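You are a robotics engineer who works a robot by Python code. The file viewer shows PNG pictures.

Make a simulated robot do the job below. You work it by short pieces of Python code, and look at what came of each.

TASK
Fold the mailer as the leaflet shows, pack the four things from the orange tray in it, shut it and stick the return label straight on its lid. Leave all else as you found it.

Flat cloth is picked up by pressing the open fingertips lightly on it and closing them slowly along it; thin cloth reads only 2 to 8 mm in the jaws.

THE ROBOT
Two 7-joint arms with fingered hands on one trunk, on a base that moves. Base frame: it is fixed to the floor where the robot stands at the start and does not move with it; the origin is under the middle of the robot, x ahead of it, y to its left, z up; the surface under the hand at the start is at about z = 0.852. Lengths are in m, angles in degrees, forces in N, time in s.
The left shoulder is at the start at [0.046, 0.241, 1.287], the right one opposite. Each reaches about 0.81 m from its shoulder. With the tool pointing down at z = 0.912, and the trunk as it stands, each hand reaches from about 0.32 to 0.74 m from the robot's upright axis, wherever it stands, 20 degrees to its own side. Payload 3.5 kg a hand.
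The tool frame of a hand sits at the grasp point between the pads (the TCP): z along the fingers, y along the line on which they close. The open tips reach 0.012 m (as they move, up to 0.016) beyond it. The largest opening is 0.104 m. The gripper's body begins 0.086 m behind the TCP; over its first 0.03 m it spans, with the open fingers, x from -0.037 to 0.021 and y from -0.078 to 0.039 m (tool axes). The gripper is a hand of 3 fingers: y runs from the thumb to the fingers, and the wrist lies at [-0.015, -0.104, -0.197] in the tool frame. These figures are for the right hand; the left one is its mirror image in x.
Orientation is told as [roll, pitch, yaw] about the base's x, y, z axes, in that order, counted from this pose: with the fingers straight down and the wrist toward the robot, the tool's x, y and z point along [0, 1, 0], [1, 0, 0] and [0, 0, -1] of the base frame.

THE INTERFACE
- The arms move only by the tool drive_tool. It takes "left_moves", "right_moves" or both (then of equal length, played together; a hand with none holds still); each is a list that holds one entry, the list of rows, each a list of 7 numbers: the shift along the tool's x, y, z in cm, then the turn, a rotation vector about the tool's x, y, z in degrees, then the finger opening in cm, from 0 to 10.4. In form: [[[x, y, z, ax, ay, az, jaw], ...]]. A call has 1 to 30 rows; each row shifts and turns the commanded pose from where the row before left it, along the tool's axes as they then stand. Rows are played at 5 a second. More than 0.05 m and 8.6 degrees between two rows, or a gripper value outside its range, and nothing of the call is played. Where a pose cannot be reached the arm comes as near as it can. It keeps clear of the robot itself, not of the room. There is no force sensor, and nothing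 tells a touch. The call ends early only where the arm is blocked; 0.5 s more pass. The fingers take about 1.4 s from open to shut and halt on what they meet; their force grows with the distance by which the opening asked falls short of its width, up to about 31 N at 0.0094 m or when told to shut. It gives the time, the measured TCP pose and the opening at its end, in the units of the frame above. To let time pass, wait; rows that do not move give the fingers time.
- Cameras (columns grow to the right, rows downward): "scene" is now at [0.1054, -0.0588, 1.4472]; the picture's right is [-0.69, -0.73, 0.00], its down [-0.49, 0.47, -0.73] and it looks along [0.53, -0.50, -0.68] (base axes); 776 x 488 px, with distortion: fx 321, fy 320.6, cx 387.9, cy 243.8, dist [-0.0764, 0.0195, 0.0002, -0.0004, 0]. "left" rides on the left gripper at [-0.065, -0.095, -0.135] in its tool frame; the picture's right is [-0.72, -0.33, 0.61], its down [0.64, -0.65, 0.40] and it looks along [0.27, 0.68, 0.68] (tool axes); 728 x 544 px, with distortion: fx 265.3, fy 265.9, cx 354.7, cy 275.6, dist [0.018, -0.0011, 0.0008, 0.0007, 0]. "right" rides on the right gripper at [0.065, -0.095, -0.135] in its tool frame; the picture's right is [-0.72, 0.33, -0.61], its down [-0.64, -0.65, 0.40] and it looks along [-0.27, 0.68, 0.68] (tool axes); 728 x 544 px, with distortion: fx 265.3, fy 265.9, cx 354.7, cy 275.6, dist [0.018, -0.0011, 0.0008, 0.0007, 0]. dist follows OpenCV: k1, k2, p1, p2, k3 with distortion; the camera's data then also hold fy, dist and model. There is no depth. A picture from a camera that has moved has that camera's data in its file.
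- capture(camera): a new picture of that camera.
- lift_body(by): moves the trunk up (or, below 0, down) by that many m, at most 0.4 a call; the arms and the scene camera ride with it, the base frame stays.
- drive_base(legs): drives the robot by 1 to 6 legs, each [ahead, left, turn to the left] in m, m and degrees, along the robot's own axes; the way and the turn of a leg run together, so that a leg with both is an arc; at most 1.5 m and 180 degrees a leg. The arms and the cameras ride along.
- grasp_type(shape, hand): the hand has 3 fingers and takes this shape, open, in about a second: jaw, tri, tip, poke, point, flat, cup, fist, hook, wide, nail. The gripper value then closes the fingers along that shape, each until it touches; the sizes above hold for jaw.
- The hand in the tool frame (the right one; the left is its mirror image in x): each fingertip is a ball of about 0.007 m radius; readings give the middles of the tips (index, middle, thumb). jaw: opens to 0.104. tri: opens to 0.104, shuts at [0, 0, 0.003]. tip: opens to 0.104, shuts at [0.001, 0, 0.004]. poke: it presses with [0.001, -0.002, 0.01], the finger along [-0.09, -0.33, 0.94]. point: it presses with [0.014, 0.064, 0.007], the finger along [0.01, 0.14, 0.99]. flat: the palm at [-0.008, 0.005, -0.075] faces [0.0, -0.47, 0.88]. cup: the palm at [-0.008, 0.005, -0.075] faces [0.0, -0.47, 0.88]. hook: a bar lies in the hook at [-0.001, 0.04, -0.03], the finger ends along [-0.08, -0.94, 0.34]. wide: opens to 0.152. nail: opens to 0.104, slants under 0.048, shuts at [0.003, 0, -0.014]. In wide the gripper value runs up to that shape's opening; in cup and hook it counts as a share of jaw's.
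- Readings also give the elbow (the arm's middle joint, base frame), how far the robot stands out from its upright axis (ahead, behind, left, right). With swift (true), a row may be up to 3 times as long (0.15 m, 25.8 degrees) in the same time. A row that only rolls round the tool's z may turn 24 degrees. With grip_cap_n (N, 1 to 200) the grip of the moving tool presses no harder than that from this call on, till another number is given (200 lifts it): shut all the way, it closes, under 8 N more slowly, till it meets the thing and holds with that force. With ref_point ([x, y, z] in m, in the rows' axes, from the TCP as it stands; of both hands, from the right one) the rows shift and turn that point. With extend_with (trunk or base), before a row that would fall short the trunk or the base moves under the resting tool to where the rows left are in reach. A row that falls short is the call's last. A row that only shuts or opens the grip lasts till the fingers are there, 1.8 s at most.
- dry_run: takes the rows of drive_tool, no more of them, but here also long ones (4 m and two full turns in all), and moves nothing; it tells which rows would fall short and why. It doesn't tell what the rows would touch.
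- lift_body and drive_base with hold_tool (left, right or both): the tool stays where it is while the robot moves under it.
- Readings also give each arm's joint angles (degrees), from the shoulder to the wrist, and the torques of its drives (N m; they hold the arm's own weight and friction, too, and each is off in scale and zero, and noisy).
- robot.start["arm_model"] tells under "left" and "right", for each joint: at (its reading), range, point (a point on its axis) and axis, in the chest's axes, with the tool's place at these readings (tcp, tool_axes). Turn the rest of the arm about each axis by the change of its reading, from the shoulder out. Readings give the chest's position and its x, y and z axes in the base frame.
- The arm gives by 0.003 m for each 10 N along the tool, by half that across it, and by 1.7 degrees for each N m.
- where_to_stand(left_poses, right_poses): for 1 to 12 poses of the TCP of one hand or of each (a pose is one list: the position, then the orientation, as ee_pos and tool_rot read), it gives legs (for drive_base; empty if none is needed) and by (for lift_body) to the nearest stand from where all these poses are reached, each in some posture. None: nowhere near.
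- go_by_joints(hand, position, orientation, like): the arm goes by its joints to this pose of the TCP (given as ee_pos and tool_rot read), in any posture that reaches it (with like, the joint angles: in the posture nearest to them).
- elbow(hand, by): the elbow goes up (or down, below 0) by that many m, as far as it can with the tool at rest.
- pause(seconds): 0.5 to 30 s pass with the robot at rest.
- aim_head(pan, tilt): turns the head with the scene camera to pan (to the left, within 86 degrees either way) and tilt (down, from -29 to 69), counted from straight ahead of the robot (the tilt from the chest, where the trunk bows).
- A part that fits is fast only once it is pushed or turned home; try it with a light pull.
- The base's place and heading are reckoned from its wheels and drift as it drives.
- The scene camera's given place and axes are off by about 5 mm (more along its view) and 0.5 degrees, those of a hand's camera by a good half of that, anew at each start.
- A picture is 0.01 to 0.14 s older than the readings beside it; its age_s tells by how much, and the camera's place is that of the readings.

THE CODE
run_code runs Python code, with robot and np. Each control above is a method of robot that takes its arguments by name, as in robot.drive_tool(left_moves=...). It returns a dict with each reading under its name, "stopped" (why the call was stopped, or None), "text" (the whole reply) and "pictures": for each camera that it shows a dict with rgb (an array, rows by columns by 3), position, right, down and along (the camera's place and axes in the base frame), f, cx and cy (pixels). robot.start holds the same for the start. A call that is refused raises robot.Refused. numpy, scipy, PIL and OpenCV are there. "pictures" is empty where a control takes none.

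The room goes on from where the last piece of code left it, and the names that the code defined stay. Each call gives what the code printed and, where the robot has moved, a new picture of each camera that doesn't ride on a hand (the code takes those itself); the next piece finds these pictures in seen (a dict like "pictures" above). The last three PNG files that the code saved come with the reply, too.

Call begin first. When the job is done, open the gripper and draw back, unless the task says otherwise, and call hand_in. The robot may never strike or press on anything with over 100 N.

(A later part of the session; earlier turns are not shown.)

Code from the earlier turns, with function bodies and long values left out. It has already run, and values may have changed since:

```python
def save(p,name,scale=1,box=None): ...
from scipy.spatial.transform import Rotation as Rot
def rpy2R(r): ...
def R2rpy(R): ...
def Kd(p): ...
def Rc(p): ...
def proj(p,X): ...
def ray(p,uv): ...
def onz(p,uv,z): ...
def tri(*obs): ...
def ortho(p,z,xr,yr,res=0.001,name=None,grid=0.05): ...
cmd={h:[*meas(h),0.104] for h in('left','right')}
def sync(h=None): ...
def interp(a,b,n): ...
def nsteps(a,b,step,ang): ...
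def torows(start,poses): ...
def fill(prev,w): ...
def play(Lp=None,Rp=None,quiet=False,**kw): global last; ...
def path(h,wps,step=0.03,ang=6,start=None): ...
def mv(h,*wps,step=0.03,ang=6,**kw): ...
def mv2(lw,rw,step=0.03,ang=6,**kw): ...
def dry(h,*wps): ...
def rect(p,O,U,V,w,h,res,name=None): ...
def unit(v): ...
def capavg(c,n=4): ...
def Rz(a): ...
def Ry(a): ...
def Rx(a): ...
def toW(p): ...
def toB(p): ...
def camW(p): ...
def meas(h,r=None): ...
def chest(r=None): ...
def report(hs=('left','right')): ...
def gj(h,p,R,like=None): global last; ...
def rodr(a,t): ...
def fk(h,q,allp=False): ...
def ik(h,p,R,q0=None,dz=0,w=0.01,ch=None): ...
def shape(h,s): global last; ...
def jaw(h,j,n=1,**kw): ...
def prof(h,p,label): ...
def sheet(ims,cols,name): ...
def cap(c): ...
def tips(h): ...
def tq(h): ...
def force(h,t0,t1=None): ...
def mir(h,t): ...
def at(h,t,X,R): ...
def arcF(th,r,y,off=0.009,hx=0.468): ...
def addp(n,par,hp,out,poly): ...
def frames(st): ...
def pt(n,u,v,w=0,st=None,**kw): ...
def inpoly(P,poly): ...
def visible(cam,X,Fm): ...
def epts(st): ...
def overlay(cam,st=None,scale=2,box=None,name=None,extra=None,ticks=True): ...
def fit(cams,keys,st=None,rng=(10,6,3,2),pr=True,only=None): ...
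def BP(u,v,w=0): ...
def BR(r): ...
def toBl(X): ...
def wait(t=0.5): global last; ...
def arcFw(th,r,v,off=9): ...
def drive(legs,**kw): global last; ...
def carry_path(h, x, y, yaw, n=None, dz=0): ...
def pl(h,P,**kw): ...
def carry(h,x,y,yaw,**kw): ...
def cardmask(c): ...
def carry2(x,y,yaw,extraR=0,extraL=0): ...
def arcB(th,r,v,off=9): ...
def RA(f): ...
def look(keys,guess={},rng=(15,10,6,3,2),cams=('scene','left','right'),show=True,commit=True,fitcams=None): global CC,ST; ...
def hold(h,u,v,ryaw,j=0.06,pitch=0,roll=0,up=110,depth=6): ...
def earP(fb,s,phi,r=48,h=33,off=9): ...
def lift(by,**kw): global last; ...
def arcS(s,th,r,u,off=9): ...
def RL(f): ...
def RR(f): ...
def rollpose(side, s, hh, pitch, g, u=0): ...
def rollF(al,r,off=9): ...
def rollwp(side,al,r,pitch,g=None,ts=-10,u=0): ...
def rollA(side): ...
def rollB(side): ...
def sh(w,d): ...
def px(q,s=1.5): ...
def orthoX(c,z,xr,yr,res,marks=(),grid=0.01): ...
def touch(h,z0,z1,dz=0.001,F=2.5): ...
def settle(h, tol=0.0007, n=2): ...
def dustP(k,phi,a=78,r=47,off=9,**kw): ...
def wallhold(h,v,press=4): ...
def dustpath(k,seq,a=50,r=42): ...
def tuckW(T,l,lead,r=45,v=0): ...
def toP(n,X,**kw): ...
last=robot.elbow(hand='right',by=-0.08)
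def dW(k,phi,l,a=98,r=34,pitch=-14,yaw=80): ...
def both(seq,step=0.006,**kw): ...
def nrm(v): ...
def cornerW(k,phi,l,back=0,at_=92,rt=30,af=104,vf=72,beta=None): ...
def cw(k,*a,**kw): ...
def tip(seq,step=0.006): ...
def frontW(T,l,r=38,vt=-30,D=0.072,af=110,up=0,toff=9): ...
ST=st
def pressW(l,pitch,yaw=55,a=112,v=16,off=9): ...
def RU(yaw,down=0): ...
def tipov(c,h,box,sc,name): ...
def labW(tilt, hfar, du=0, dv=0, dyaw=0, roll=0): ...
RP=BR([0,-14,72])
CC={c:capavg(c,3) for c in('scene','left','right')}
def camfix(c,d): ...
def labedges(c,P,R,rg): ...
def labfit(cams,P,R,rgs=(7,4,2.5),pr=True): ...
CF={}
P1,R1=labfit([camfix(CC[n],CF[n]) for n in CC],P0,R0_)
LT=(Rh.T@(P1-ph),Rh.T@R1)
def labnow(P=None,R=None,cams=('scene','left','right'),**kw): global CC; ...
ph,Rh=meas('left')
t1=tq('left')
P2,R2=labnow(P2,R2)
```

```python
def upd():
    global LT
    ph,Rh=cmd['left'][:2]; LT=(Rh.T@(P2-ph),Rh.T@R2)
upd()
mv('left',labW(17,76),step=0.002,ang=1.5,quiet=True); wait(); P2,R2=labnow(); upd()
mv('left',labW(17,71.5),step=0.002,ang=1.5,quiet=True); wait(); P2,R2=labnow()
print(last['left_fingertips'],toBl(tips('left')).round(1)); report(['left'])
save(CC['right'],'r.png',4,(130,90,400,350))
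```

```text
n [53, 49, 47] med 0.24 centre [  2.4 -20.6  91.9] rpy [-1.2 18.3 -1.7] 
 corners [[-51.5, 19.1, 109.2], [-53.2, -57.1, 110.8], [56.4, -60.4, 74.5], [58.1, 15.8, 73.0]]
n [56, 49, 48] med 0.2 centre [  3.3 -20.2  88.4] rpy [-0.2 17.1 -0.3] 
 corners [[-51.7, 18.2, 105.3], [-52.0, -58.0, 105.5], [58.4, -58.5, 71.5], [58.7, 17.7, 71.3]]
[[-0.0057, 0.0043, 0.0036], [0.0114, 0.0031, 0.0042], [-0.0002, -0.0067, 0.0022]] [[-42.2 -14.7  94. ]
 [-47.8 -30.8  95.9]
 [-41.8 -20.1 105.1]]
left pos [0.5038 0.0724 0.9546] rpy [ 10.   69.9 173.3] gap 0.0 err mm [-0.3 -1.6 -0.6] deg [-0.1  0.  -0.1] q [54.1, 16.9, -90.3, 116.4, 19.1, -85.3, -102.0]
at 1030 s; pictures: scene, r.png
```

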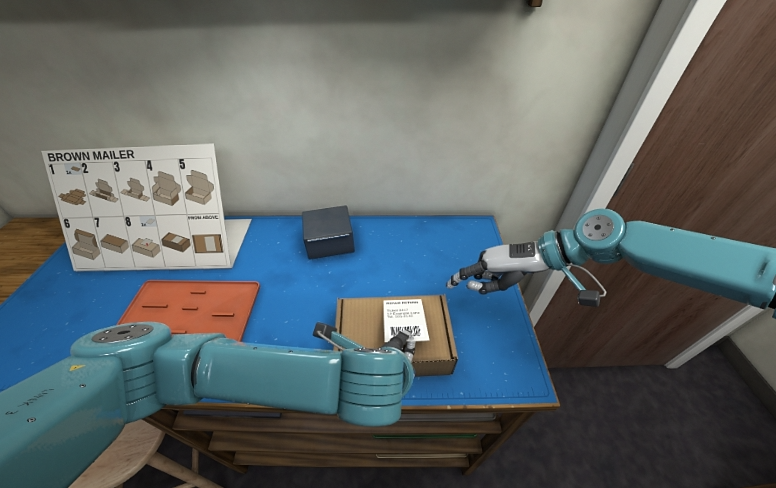

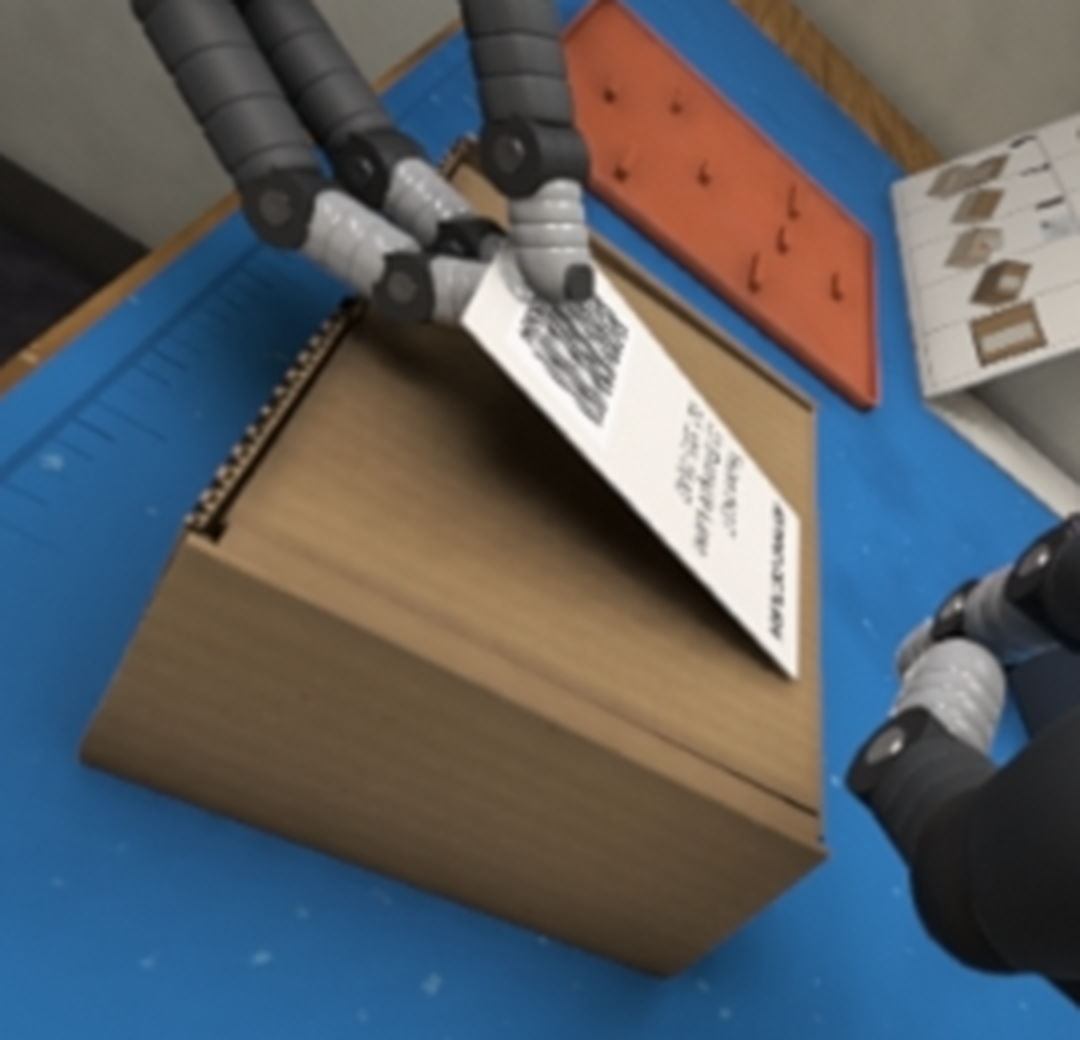

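```python
upd()
mv('left',labW(17,67.8,dv=0.2),step=0.002,ang=1.5,quiet=True); wait(); P2,R2=labnow()
TP=np.array(last['right_fingertips'][0])
mv('right',at('right',TP,BP(52,-19.5,110),RP),step=0.015,quiet=True)
mv('right',at('right',TP,BP(52,-19.5,86),RP),step=0.006); wait()
print(toBl(tips('right')).round(1))
CC={c:capavg(c,3) for c in('scene','left','right')}
tipov(CC['left'],'right',(330,220,560,440),4,'l.png'); tipov(CC['scene'],'right',(350,270,470,370),8,'s.png'); tipov(CC['right'],'right',(220,150,460,370),4,'r.png')
```

```text
n [56, 49, 51] med 0.32 centre [  3.4 -19.4  86.3] rpy [-0.5 15.5 -0. ] 
 corners [[-52.3, 18.7, 101.4], [-52.2, -57.5, 102.0], [59.1, -57.5, 71.2], [59.0, 18.7, 70.6]]
right pos [0.5999 0.0194 0.9255] rpy [  0.2 -13.8  78.2] gap 0.0958 err mm [-3.3 -1.3 -0.5] deg [-0.2  0.2 -0.3] q [74.4, 38.4, -100.7, 83.2, 124.7, -26.1, -61.3]
[[  48.9  -20.3   85.3]
 [  46.3 -104.8  123.3]
 [  33.4  -54.8  104. ]]
at 1034 s; pictures: scene, l.png, s.png, r.png
```

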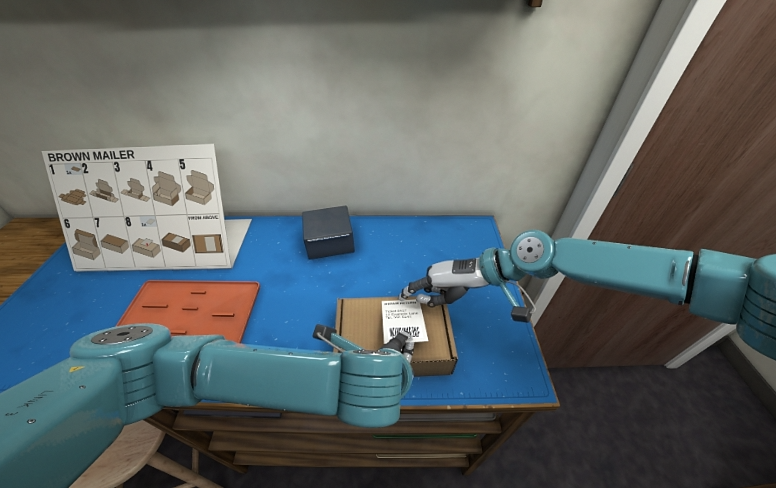

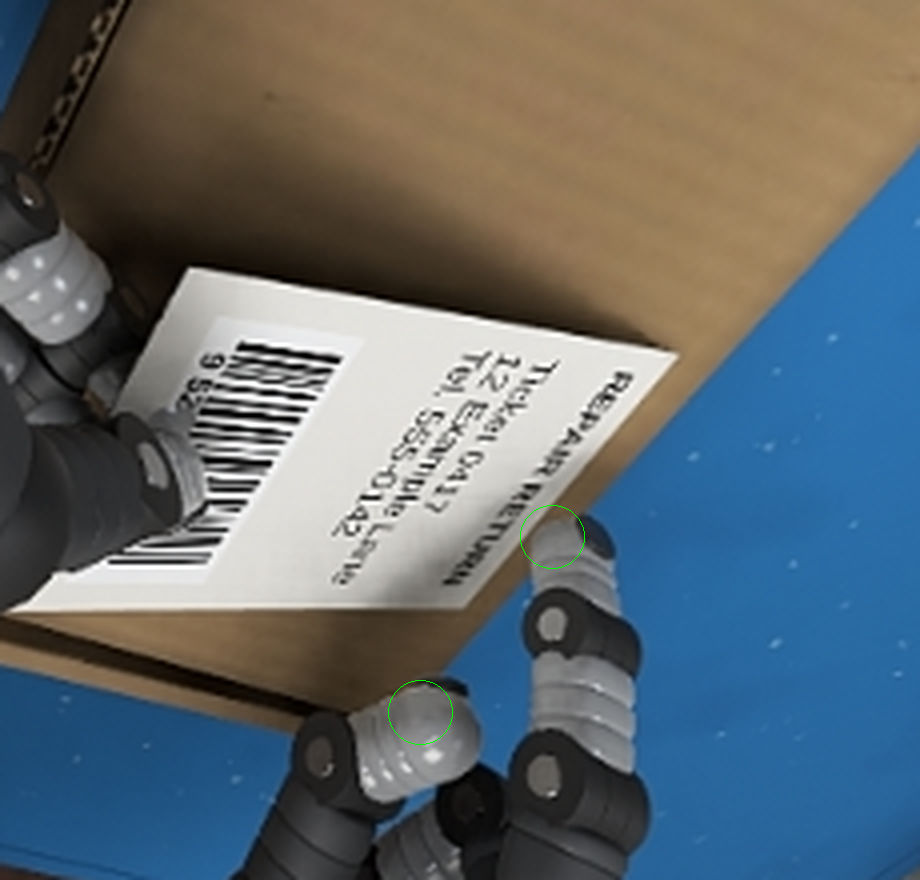

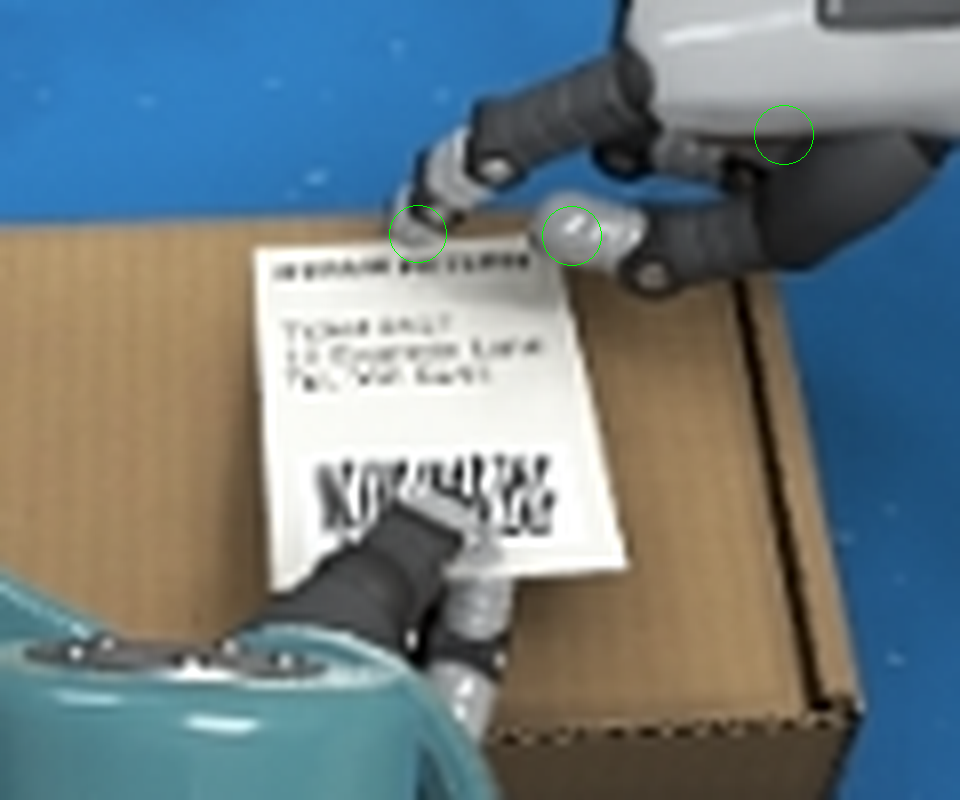

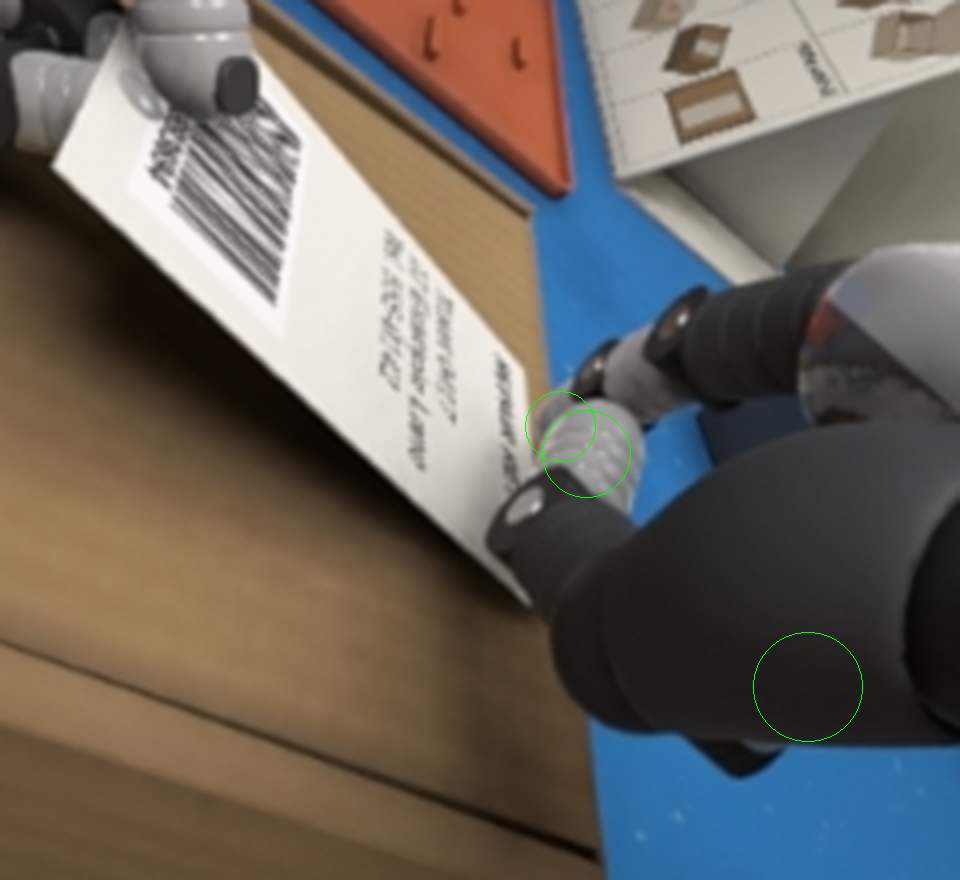

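```python
wait(); tr0=(tq('right')+(wait(),tq('right'))[1])/2
for i in range(14):
    mv('right',(cmd['right'][0]-[0,0,0.001],),quiet=True); wait()
    f=force('right',tr0); print(i,toBl(tips('right')[0]).round(1),f.round(1))
    if f[2]>4: break
P2,R2=labnow(P2,R2,cams=('scene','left'))
tipov(CC['left'],'right',(330,220,560,440),4,'l.png'); tipov(CC['scene'],'right',(350,270,470,370),8,'s.png'); tipov(CC['right'],'right',(220,150,460,370),4,'r.png')
```

```text
0 [ 50.5 -21.   84.4] [ 0.  -0.1 -0.2]
1 [ 49.6 -20.   83.3] [ 0.2  0.1 -0.3]
2 [ 50.9 -19.5  83.3] [ 0.2  0.3 -0.6]
3 [ 50.1 -19.4  80.9] [ 0.1  0.1 -0.3]
4 [ 50.2 -20.8  80.6] [ 0.3  0.5 -0.7]
5 [ 50.8 -18.8  80.3] [ 0.2 -0.2 -0.1]
6 [ 50.9 -19.3  78.5] [ 0.2 -0.1  0. ]
7 [ 51.  -19.4  78.5] [ 0.1 -0.1  0. ]
8 [ 52.  -19.1  76.1] [ 0.3 -0.3  1. ]
9 [ 52.5 -17.9  77.7] [ 0.5 -0.4  1.5]
10 [ 50.5 -18.7  75.1] [0.8 0.  1.9]
11 [ 51.7 -19.1  74.9] [ 0.4 -0.1  4.1]
n [43, 35] med 0.13 centre [  4. -18.  87.] rpy [-0.7 15.7  0.5] 
 corners [[-52.1, 19.5, 102.2], [-51.2, -56.7, 103.1], [60.1, -55.6, 71.9], [59.1, 20.6, 71.0]]
at 1047 s; pictures: scene, l.png, s.png, r.png
```

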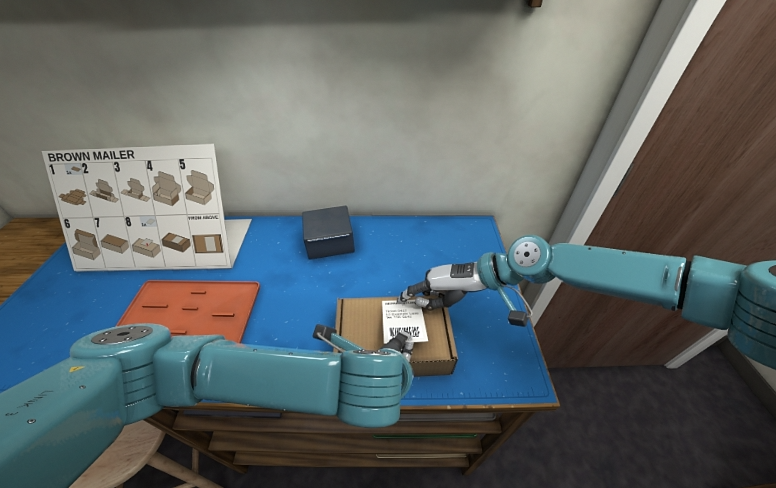

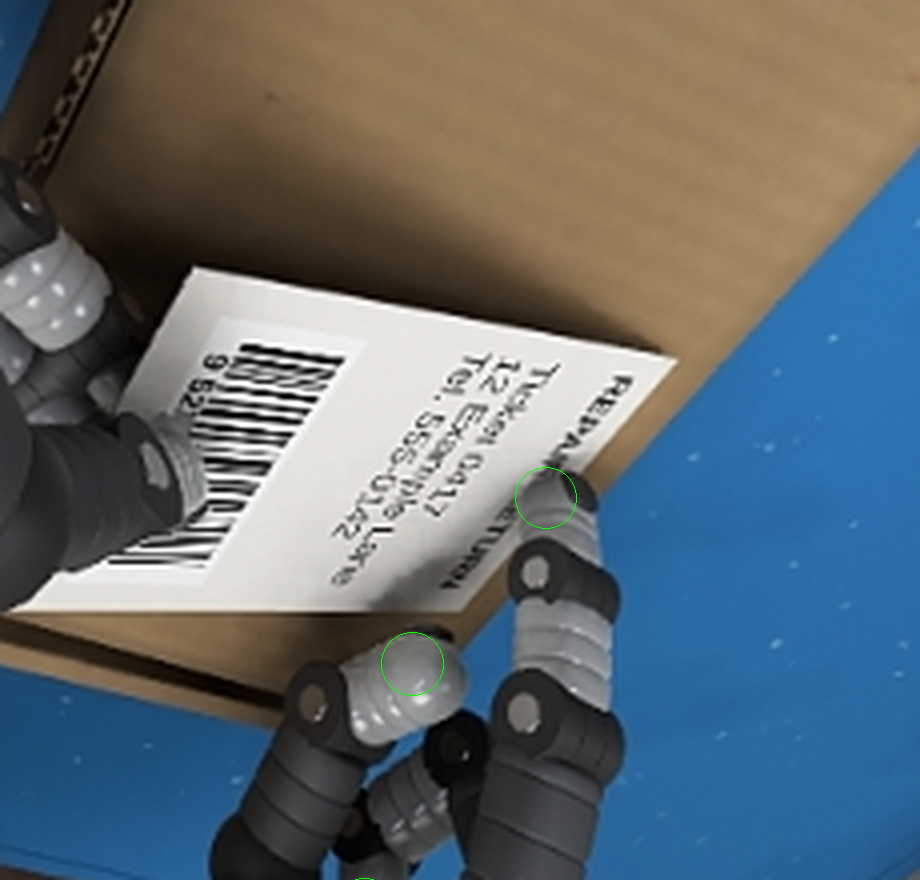

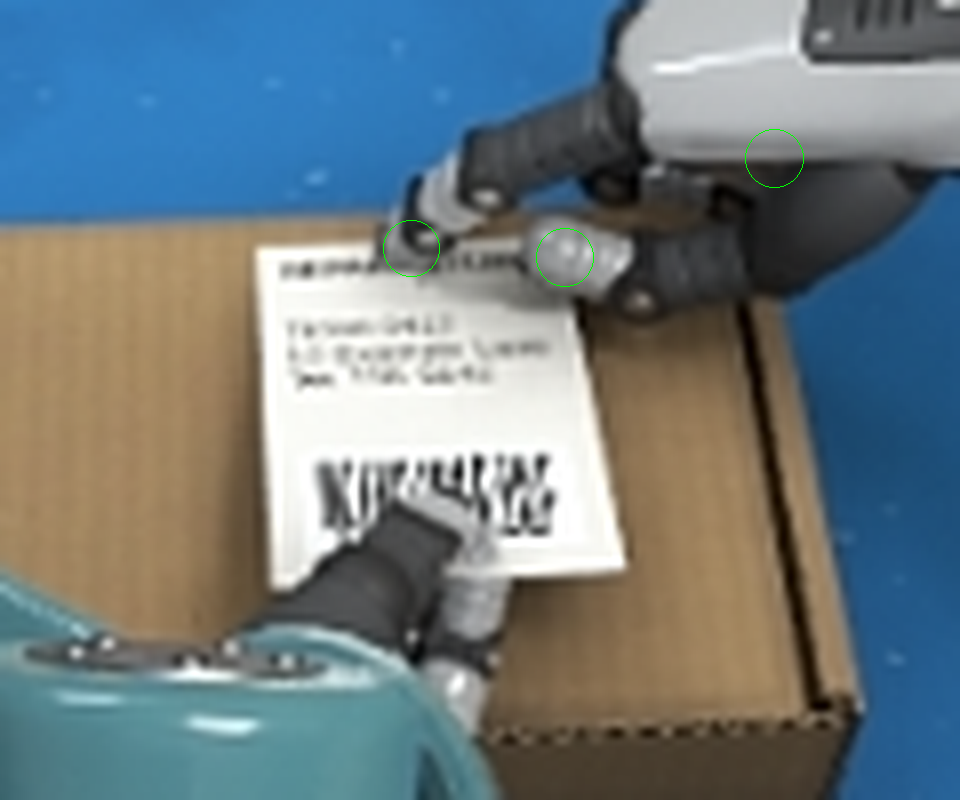

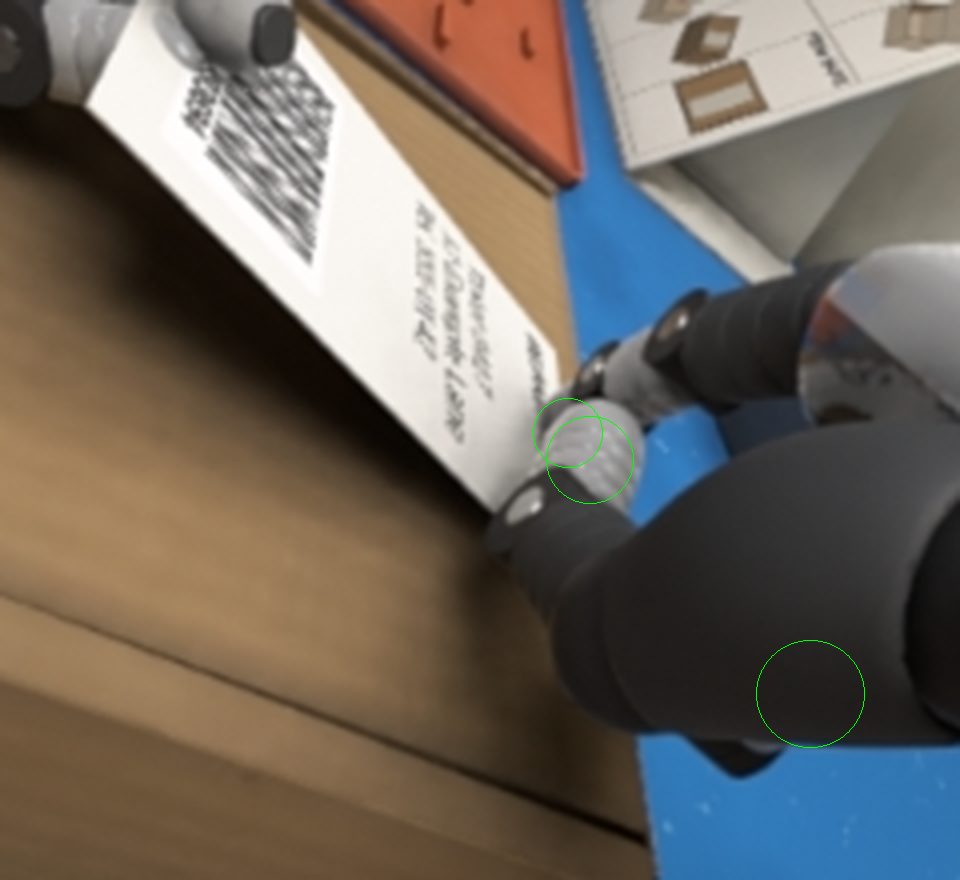

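```python
mv('right',(cmd['right'][0]-[0,0,0.0007],),quiet=True)
tl0=tq('left')
play([[cmd['left'][0]+[0,0,0.002],cmd['left'][1],0.008]]*2,None,quiet=True); wait(1.0)
print(toBl(tips('left')).round(1).tolist(),force('left',tl0).round(1),force('right',tr0).round(1))
P2,R2=labnow(P2,R2,cams=('scene','left'))
mv('left',sh(cmd['left'],[-10,0,0]),step=0.002,quiet=True); wait()
print(toBl(tips('left')).round(1).tolist(),force('left',tl0).round(1),force('right',tr0).round(1))
P2,R2=labnow(P2,R2,cams=('scene','left'))
tipov(CC['left'],'right',(330,220,560,440),4,'l.png'); tipov(CC['scene'],'right',(350,270,470,370),8,'s.png'); tipov(CC['right'],'right',(220,150,460,370),4,'r.png')
```

```text
[[-42.8, -12.4, 87.1], [-47.8, -28.4, 88.6], [-38.9, -19.7, 105.5]] [ 0.8 -0.2 -0.8] [ 0.8 -0.1  6.2]
n [42, 31] med 0.12 centre [  3.3 -18.2  85.7] rpy [-0.7 14.7  0.5] 
 corners [[-53.1, 19.4, 99.9], [-52.2, -56.8, 100.8], [59.6, -55.8, 71.5], [58.7, 20.4, 70.7]]
[[-53.9, -11.0, 85.5], [-58.9, -26.9, 87.0], [-50.0, -18.3, 103.9]] [-0.6 -0.1  1.1] [ 0.4 -0.   6.4]
n [44, 35] med 0.13 centre [  3.9 -18.2  82.3] rpy [-1.  13.1  0.4] 
 corners [[-52.8, 19.5, 94.7], [-52.0, -56.7, 96.0], [60.5, -56.0, 69.9], [59.7, 20.2, 68.6]]
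at 1052 s; pictures: scene, l.png, s.png, r.png
```

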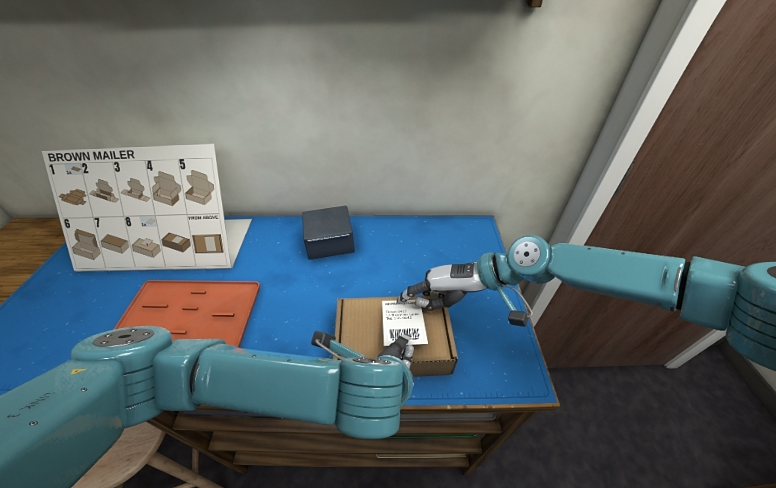

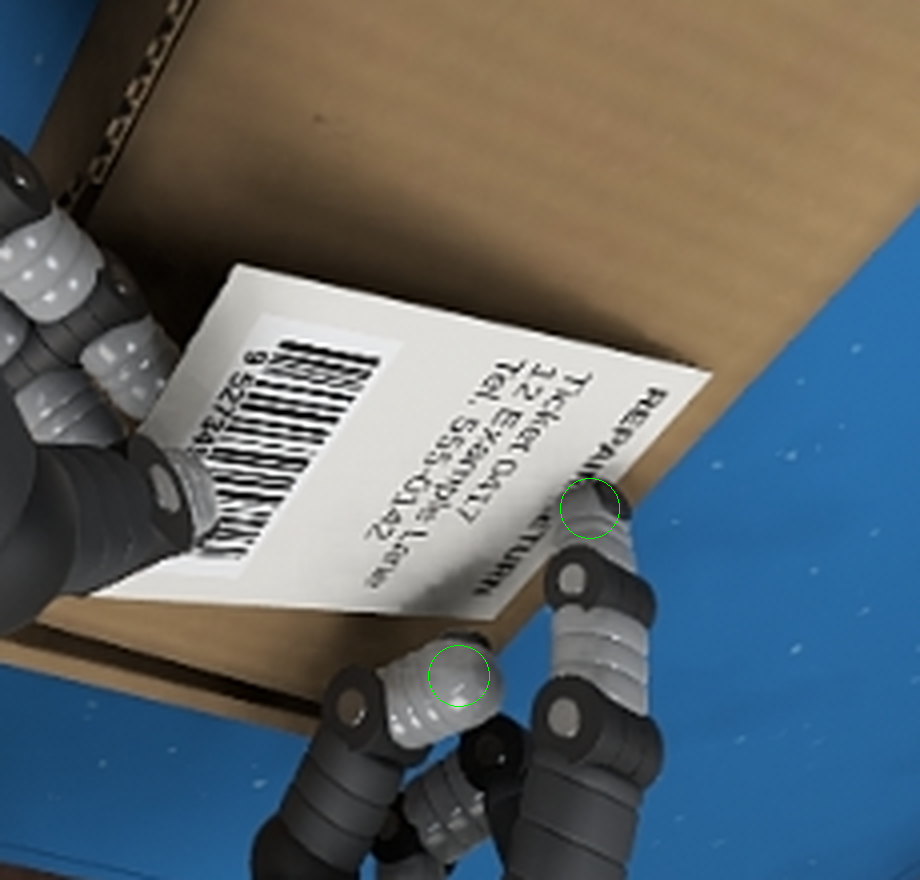

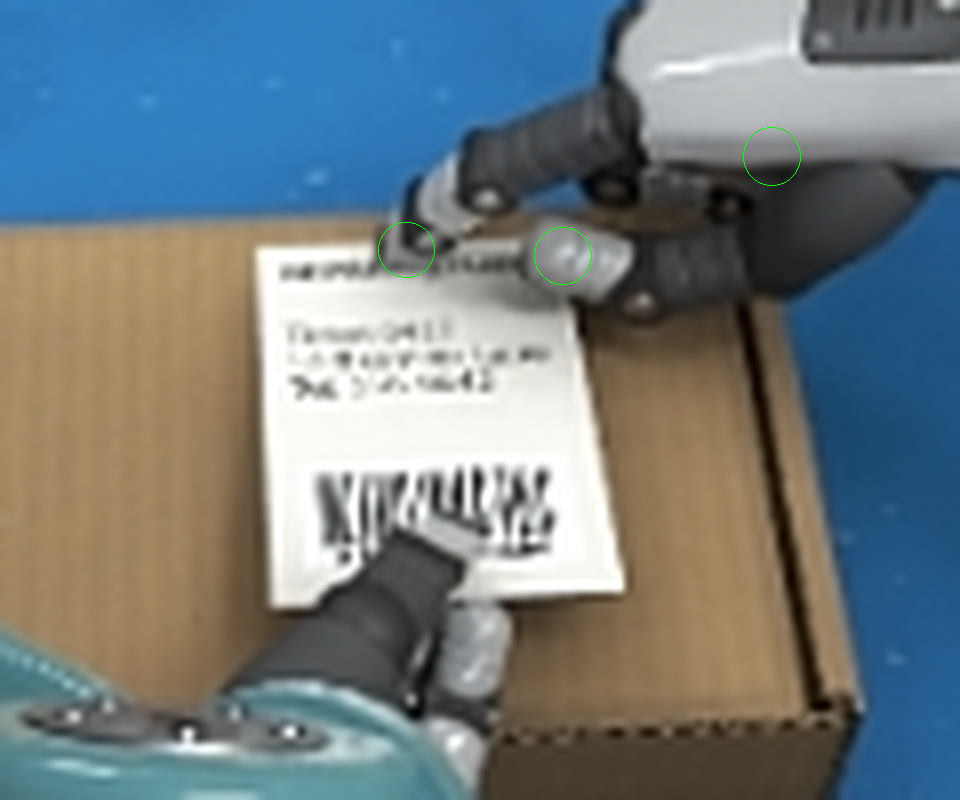

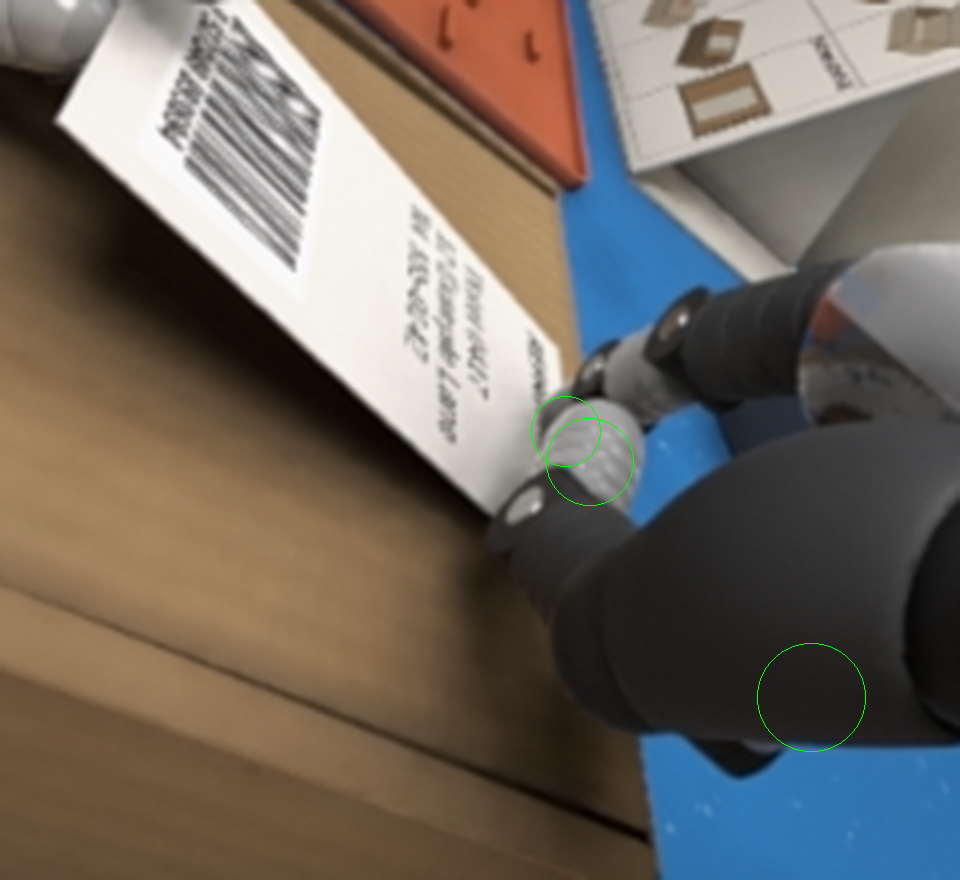

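```python
mv('left',sh(cmd['left'],[-16,0,0]),step=0.0015,quiet=True); wait(1.0)
print(toBl(tips('left')).round(1).tolist(),force('left',tl0).round(1),force('right',tr0).round(1))
P2,R2=labnow(BP(1.5,-18.5,68),Rz(ST['yaw'])@Ry(-1.5),cams=('scene','left'))
save(CC['scene'],'s.png',6,(310,270,480,400)); save(CC['left'],'l.png',3,(280,90,620,420)); save(CC['right'],'r.png',3,(100,50,460,400))
```

```text
[[-70.3, -13.4, 85.8], [-76.8, -28.9, 86.4], [-65.1, -19.8, 108.0]] [ 1.3 -0.3 -0.4] [ 0.1 -0.1  2.2]
n [43, 44] med 0.11 centre [  1.5 -18.6  69.4] rpy [-0.2 -0.8 -0. ] 
 corners [[-56.3, 19.5, 68.5], [-56.3, -56.7, 68.7], [59.2, -56.7, 70.3], [59.2, 19.5, 70.1]]
at 1056 s; pictures: scene, s.png, l.png, r.png
```

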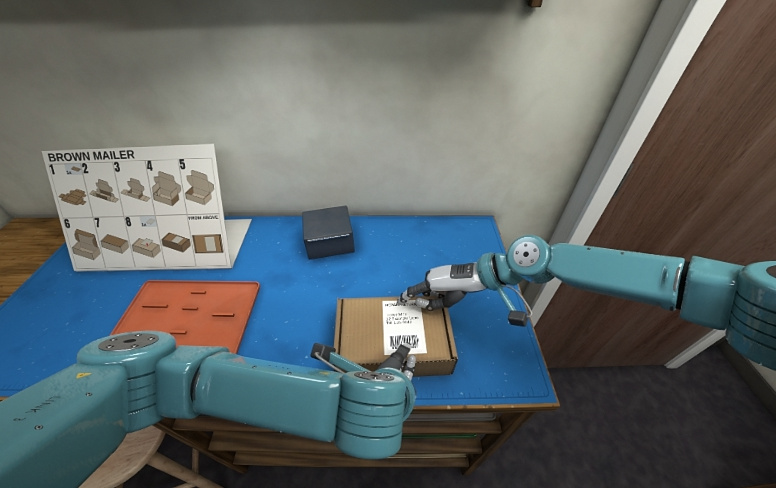

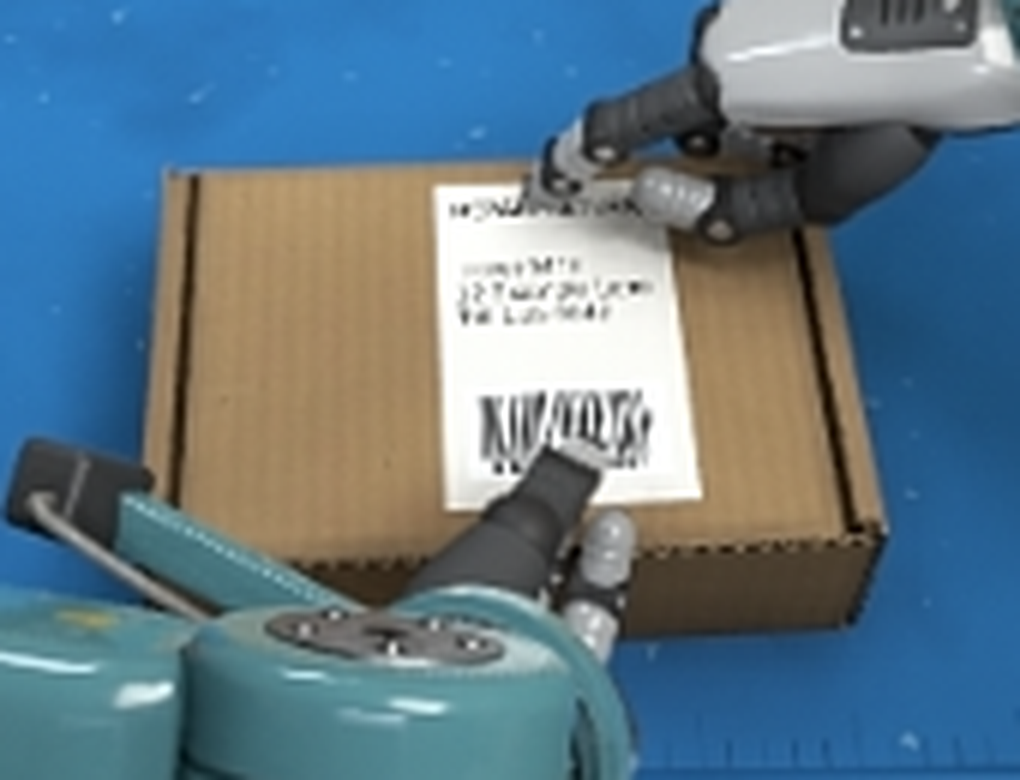

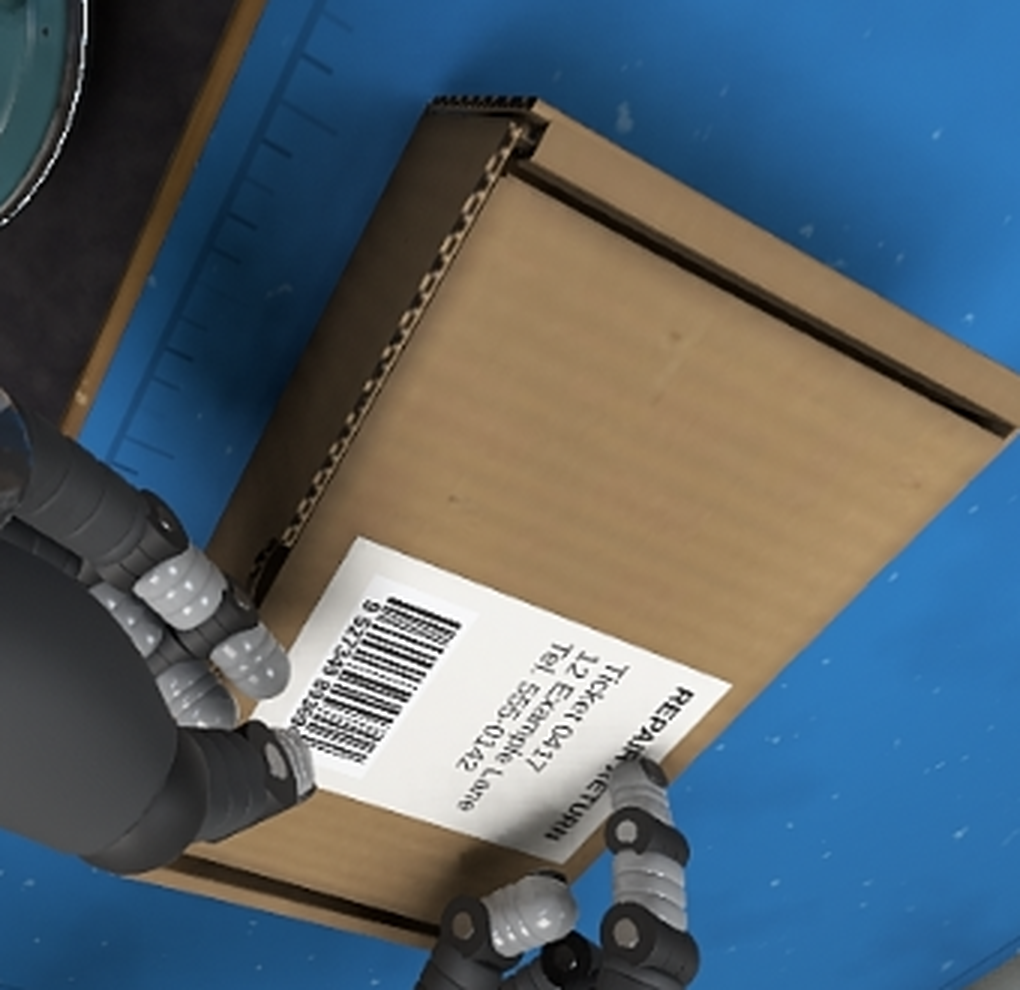

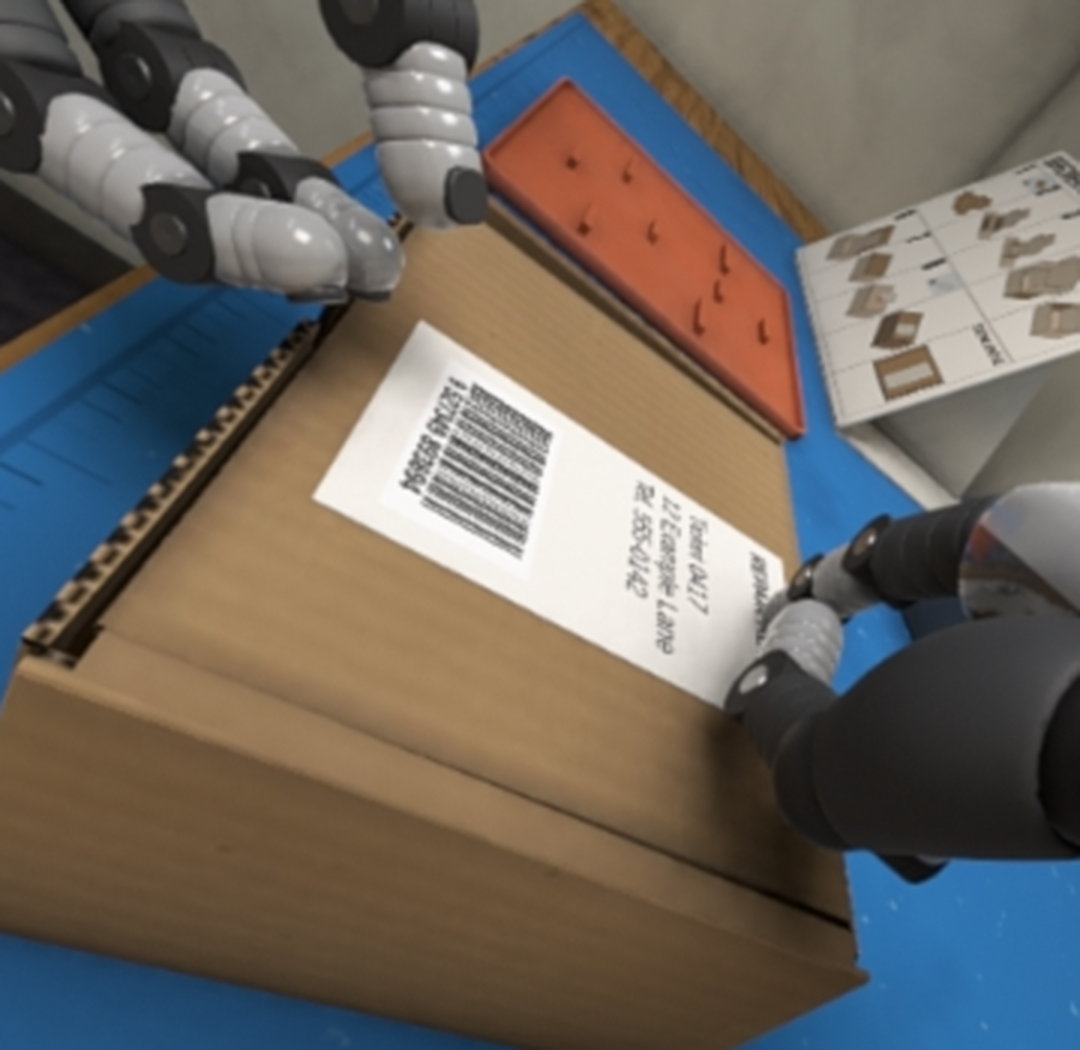

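```python
lw=[sh(cmd['left'],[0,5,30]),sh(cmd['left'],[25,130,70])]
r=dry('left',*lw)
if 'every row' in r['text']: mv('left',*lw,step=0.02,quiet=True)
def pressto(F,t0,n=12):
    for i in range(n):
        mv('right',(cmd['right'][0]-[0,0,0.001],),quiet=True)
        f=force('right',t0)
        if f[2]>F: break
    wait(1.0); print('pressed',toBl(tips('right')[0]).round(1),force('right',t0).round(1),i)
pressto(9,tr0,4)
def pressat(u,v,F=9):
    mv('right',(cmd['right'][0]+[0,0,0.014],),step=0.005,quiet=True)
    mv('right',at('right',TP,BP(u,v,88),RP),step=0.02,quiet=True); mv('right',at('right',TP,BP(u,v,80),RP),step=0.004,quiet=True); wait(); t0=tq('right')
    mv('right',at('right',TP,BP(u,v,77),RP),quiet=True); pressto(F,t0)
for u,v in [(1,-18.6),(-44,-18.6)]: pressat(u,v,10)
P2,R2=labnow(P2,R2,cams=('scene','left'))
save(CC['scene'],'s.png',6,(310,270,480,400)); save(CC['left'],'l.png',1.5)
```

```text
every row is in reach
left fingertips at the last pose, as now bent (base frame): [[0.276, -0.397, 1.01], [0.264, -0.409, 1.011], [0.277, -0.405, 1.033]]
pressed [ 51.  -17.3  72.1] [-0.5 -1.1  7.8] 3
pressed [ -0.5 -14.4  71.6] [-1.6 -1.9 13.8] 11
pressed [-45.5 -15.9  68.8] [-0.7 -1.6 11. ] 11
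n [50, 26] med 0.12 centre [  1.2 -18.6  69.3] rpy [-0.3 -1.8  0.1] 
 corners [[-56.5, 19.4, 67.3], [-56.4, -56.8, 67.6], [59.0, -56.6, 71.3], [58.9, 19.6, 70.9]]
at 1083 s; pictures: scene, s.png, l.png
```

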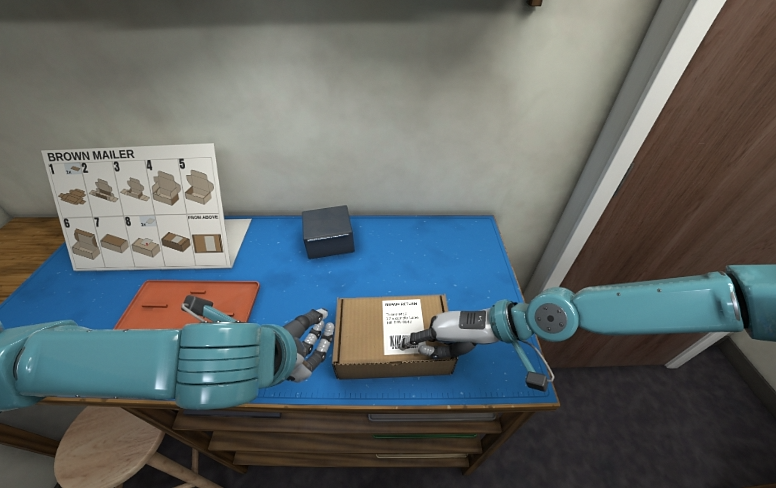

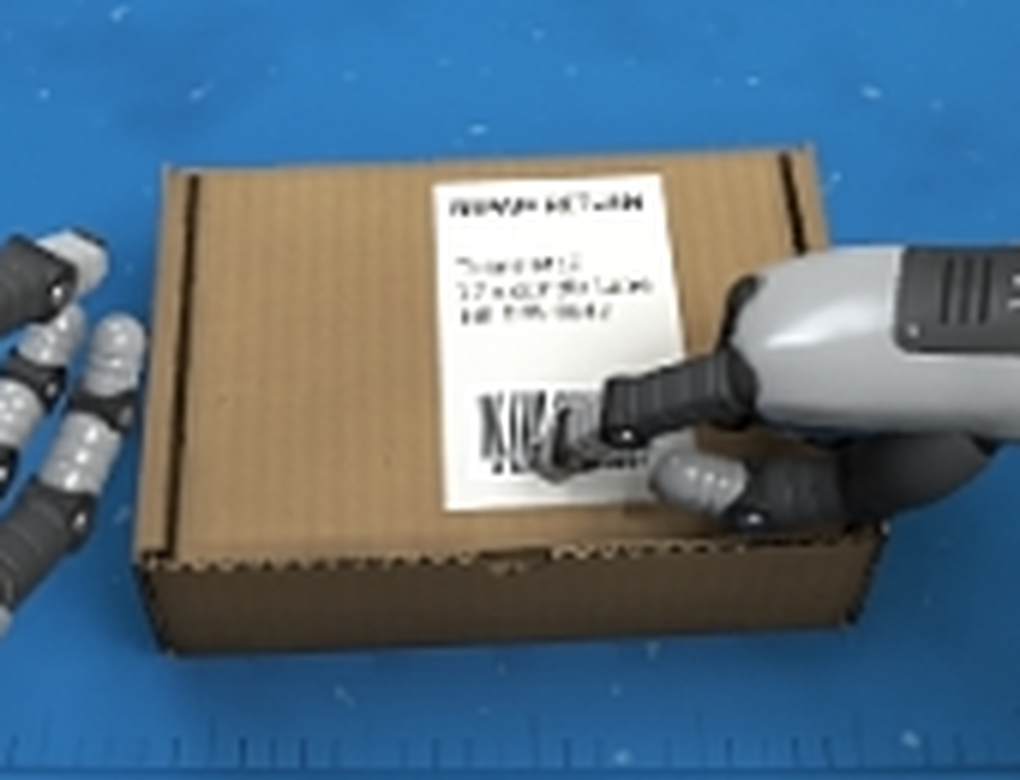

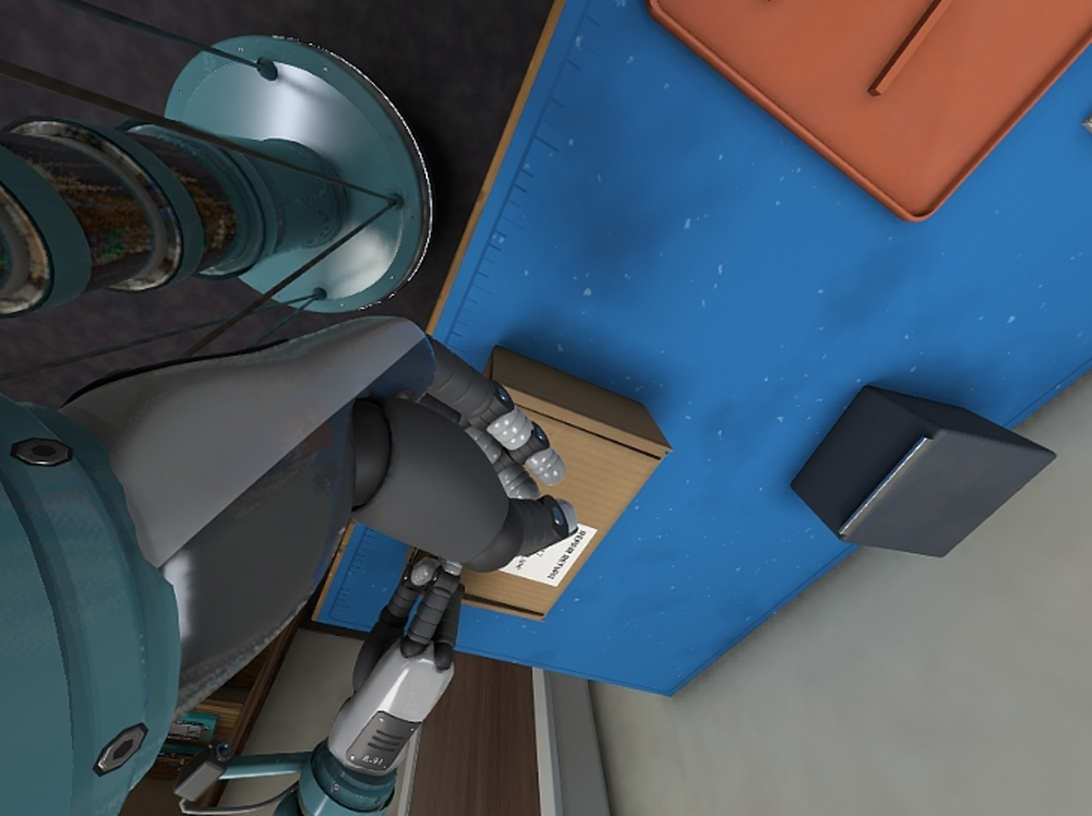

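```python
for u,v in [(-44,8),(48,8),(48,-47),(-44,-47)]: pressat(u,v,8)
pressat(1,-18.6,4); t0=tq('right')
mv('right',sh(cmd['right'],[0,-5,0]),step=0.001,quiet=True); wait(); print('rub',force('right',t0).round(1),toBl(tips('right')[0]).round(1))
mv('right',(cmd['right'][0]+[0,0,0.02],),step=0.005,quiet=True)
mv('right',at('right',TP,BP(30,-130,150),RP),quiet=True)
mv('left',sh(cmd['left'],[-10,-60,10]),quiet=True); wait()
P2,R2=labnow(P2,R2)
save(CC['scene'],'s.png',6,(310,270,480,400)); save(CC['left'],'l.png',1.5); save(CC['right'],'r.png',1.5)
```

```text
pressed [-45.   11.1  67.8] [ 0.6 -0.6  9.4] 9
pressed [47.8 11.6 72. ] [ 0.3 -1.8  8. ] 4
pressed [ 49.3 -44.7  72. ] [-0.6 -0.6 11. ] 6
pressed [-44.6 -42.8  68.6] [-0.4 -1.7 11.4] 10
pressed [  0.8 -14.9  72. ] [-0.9 -0.7  4.7] 4
rub [-0.1  0.9  0.8] [ -0.7 -18.9  70.6]
n [64, 32, 64] med 0.37 centre [  1.4 -19.5  67.3] rpy [ 0.7 -2.1  0. ] 
 corners [[-56.4, 18.6, 65.6], [-56.3, -57.6, 64.7], [59.1, -57.6, 69.0], [59.1, 18.6, 69.8]]
at 1136 s; pictures: scene, s.png, l.png, r.png
```

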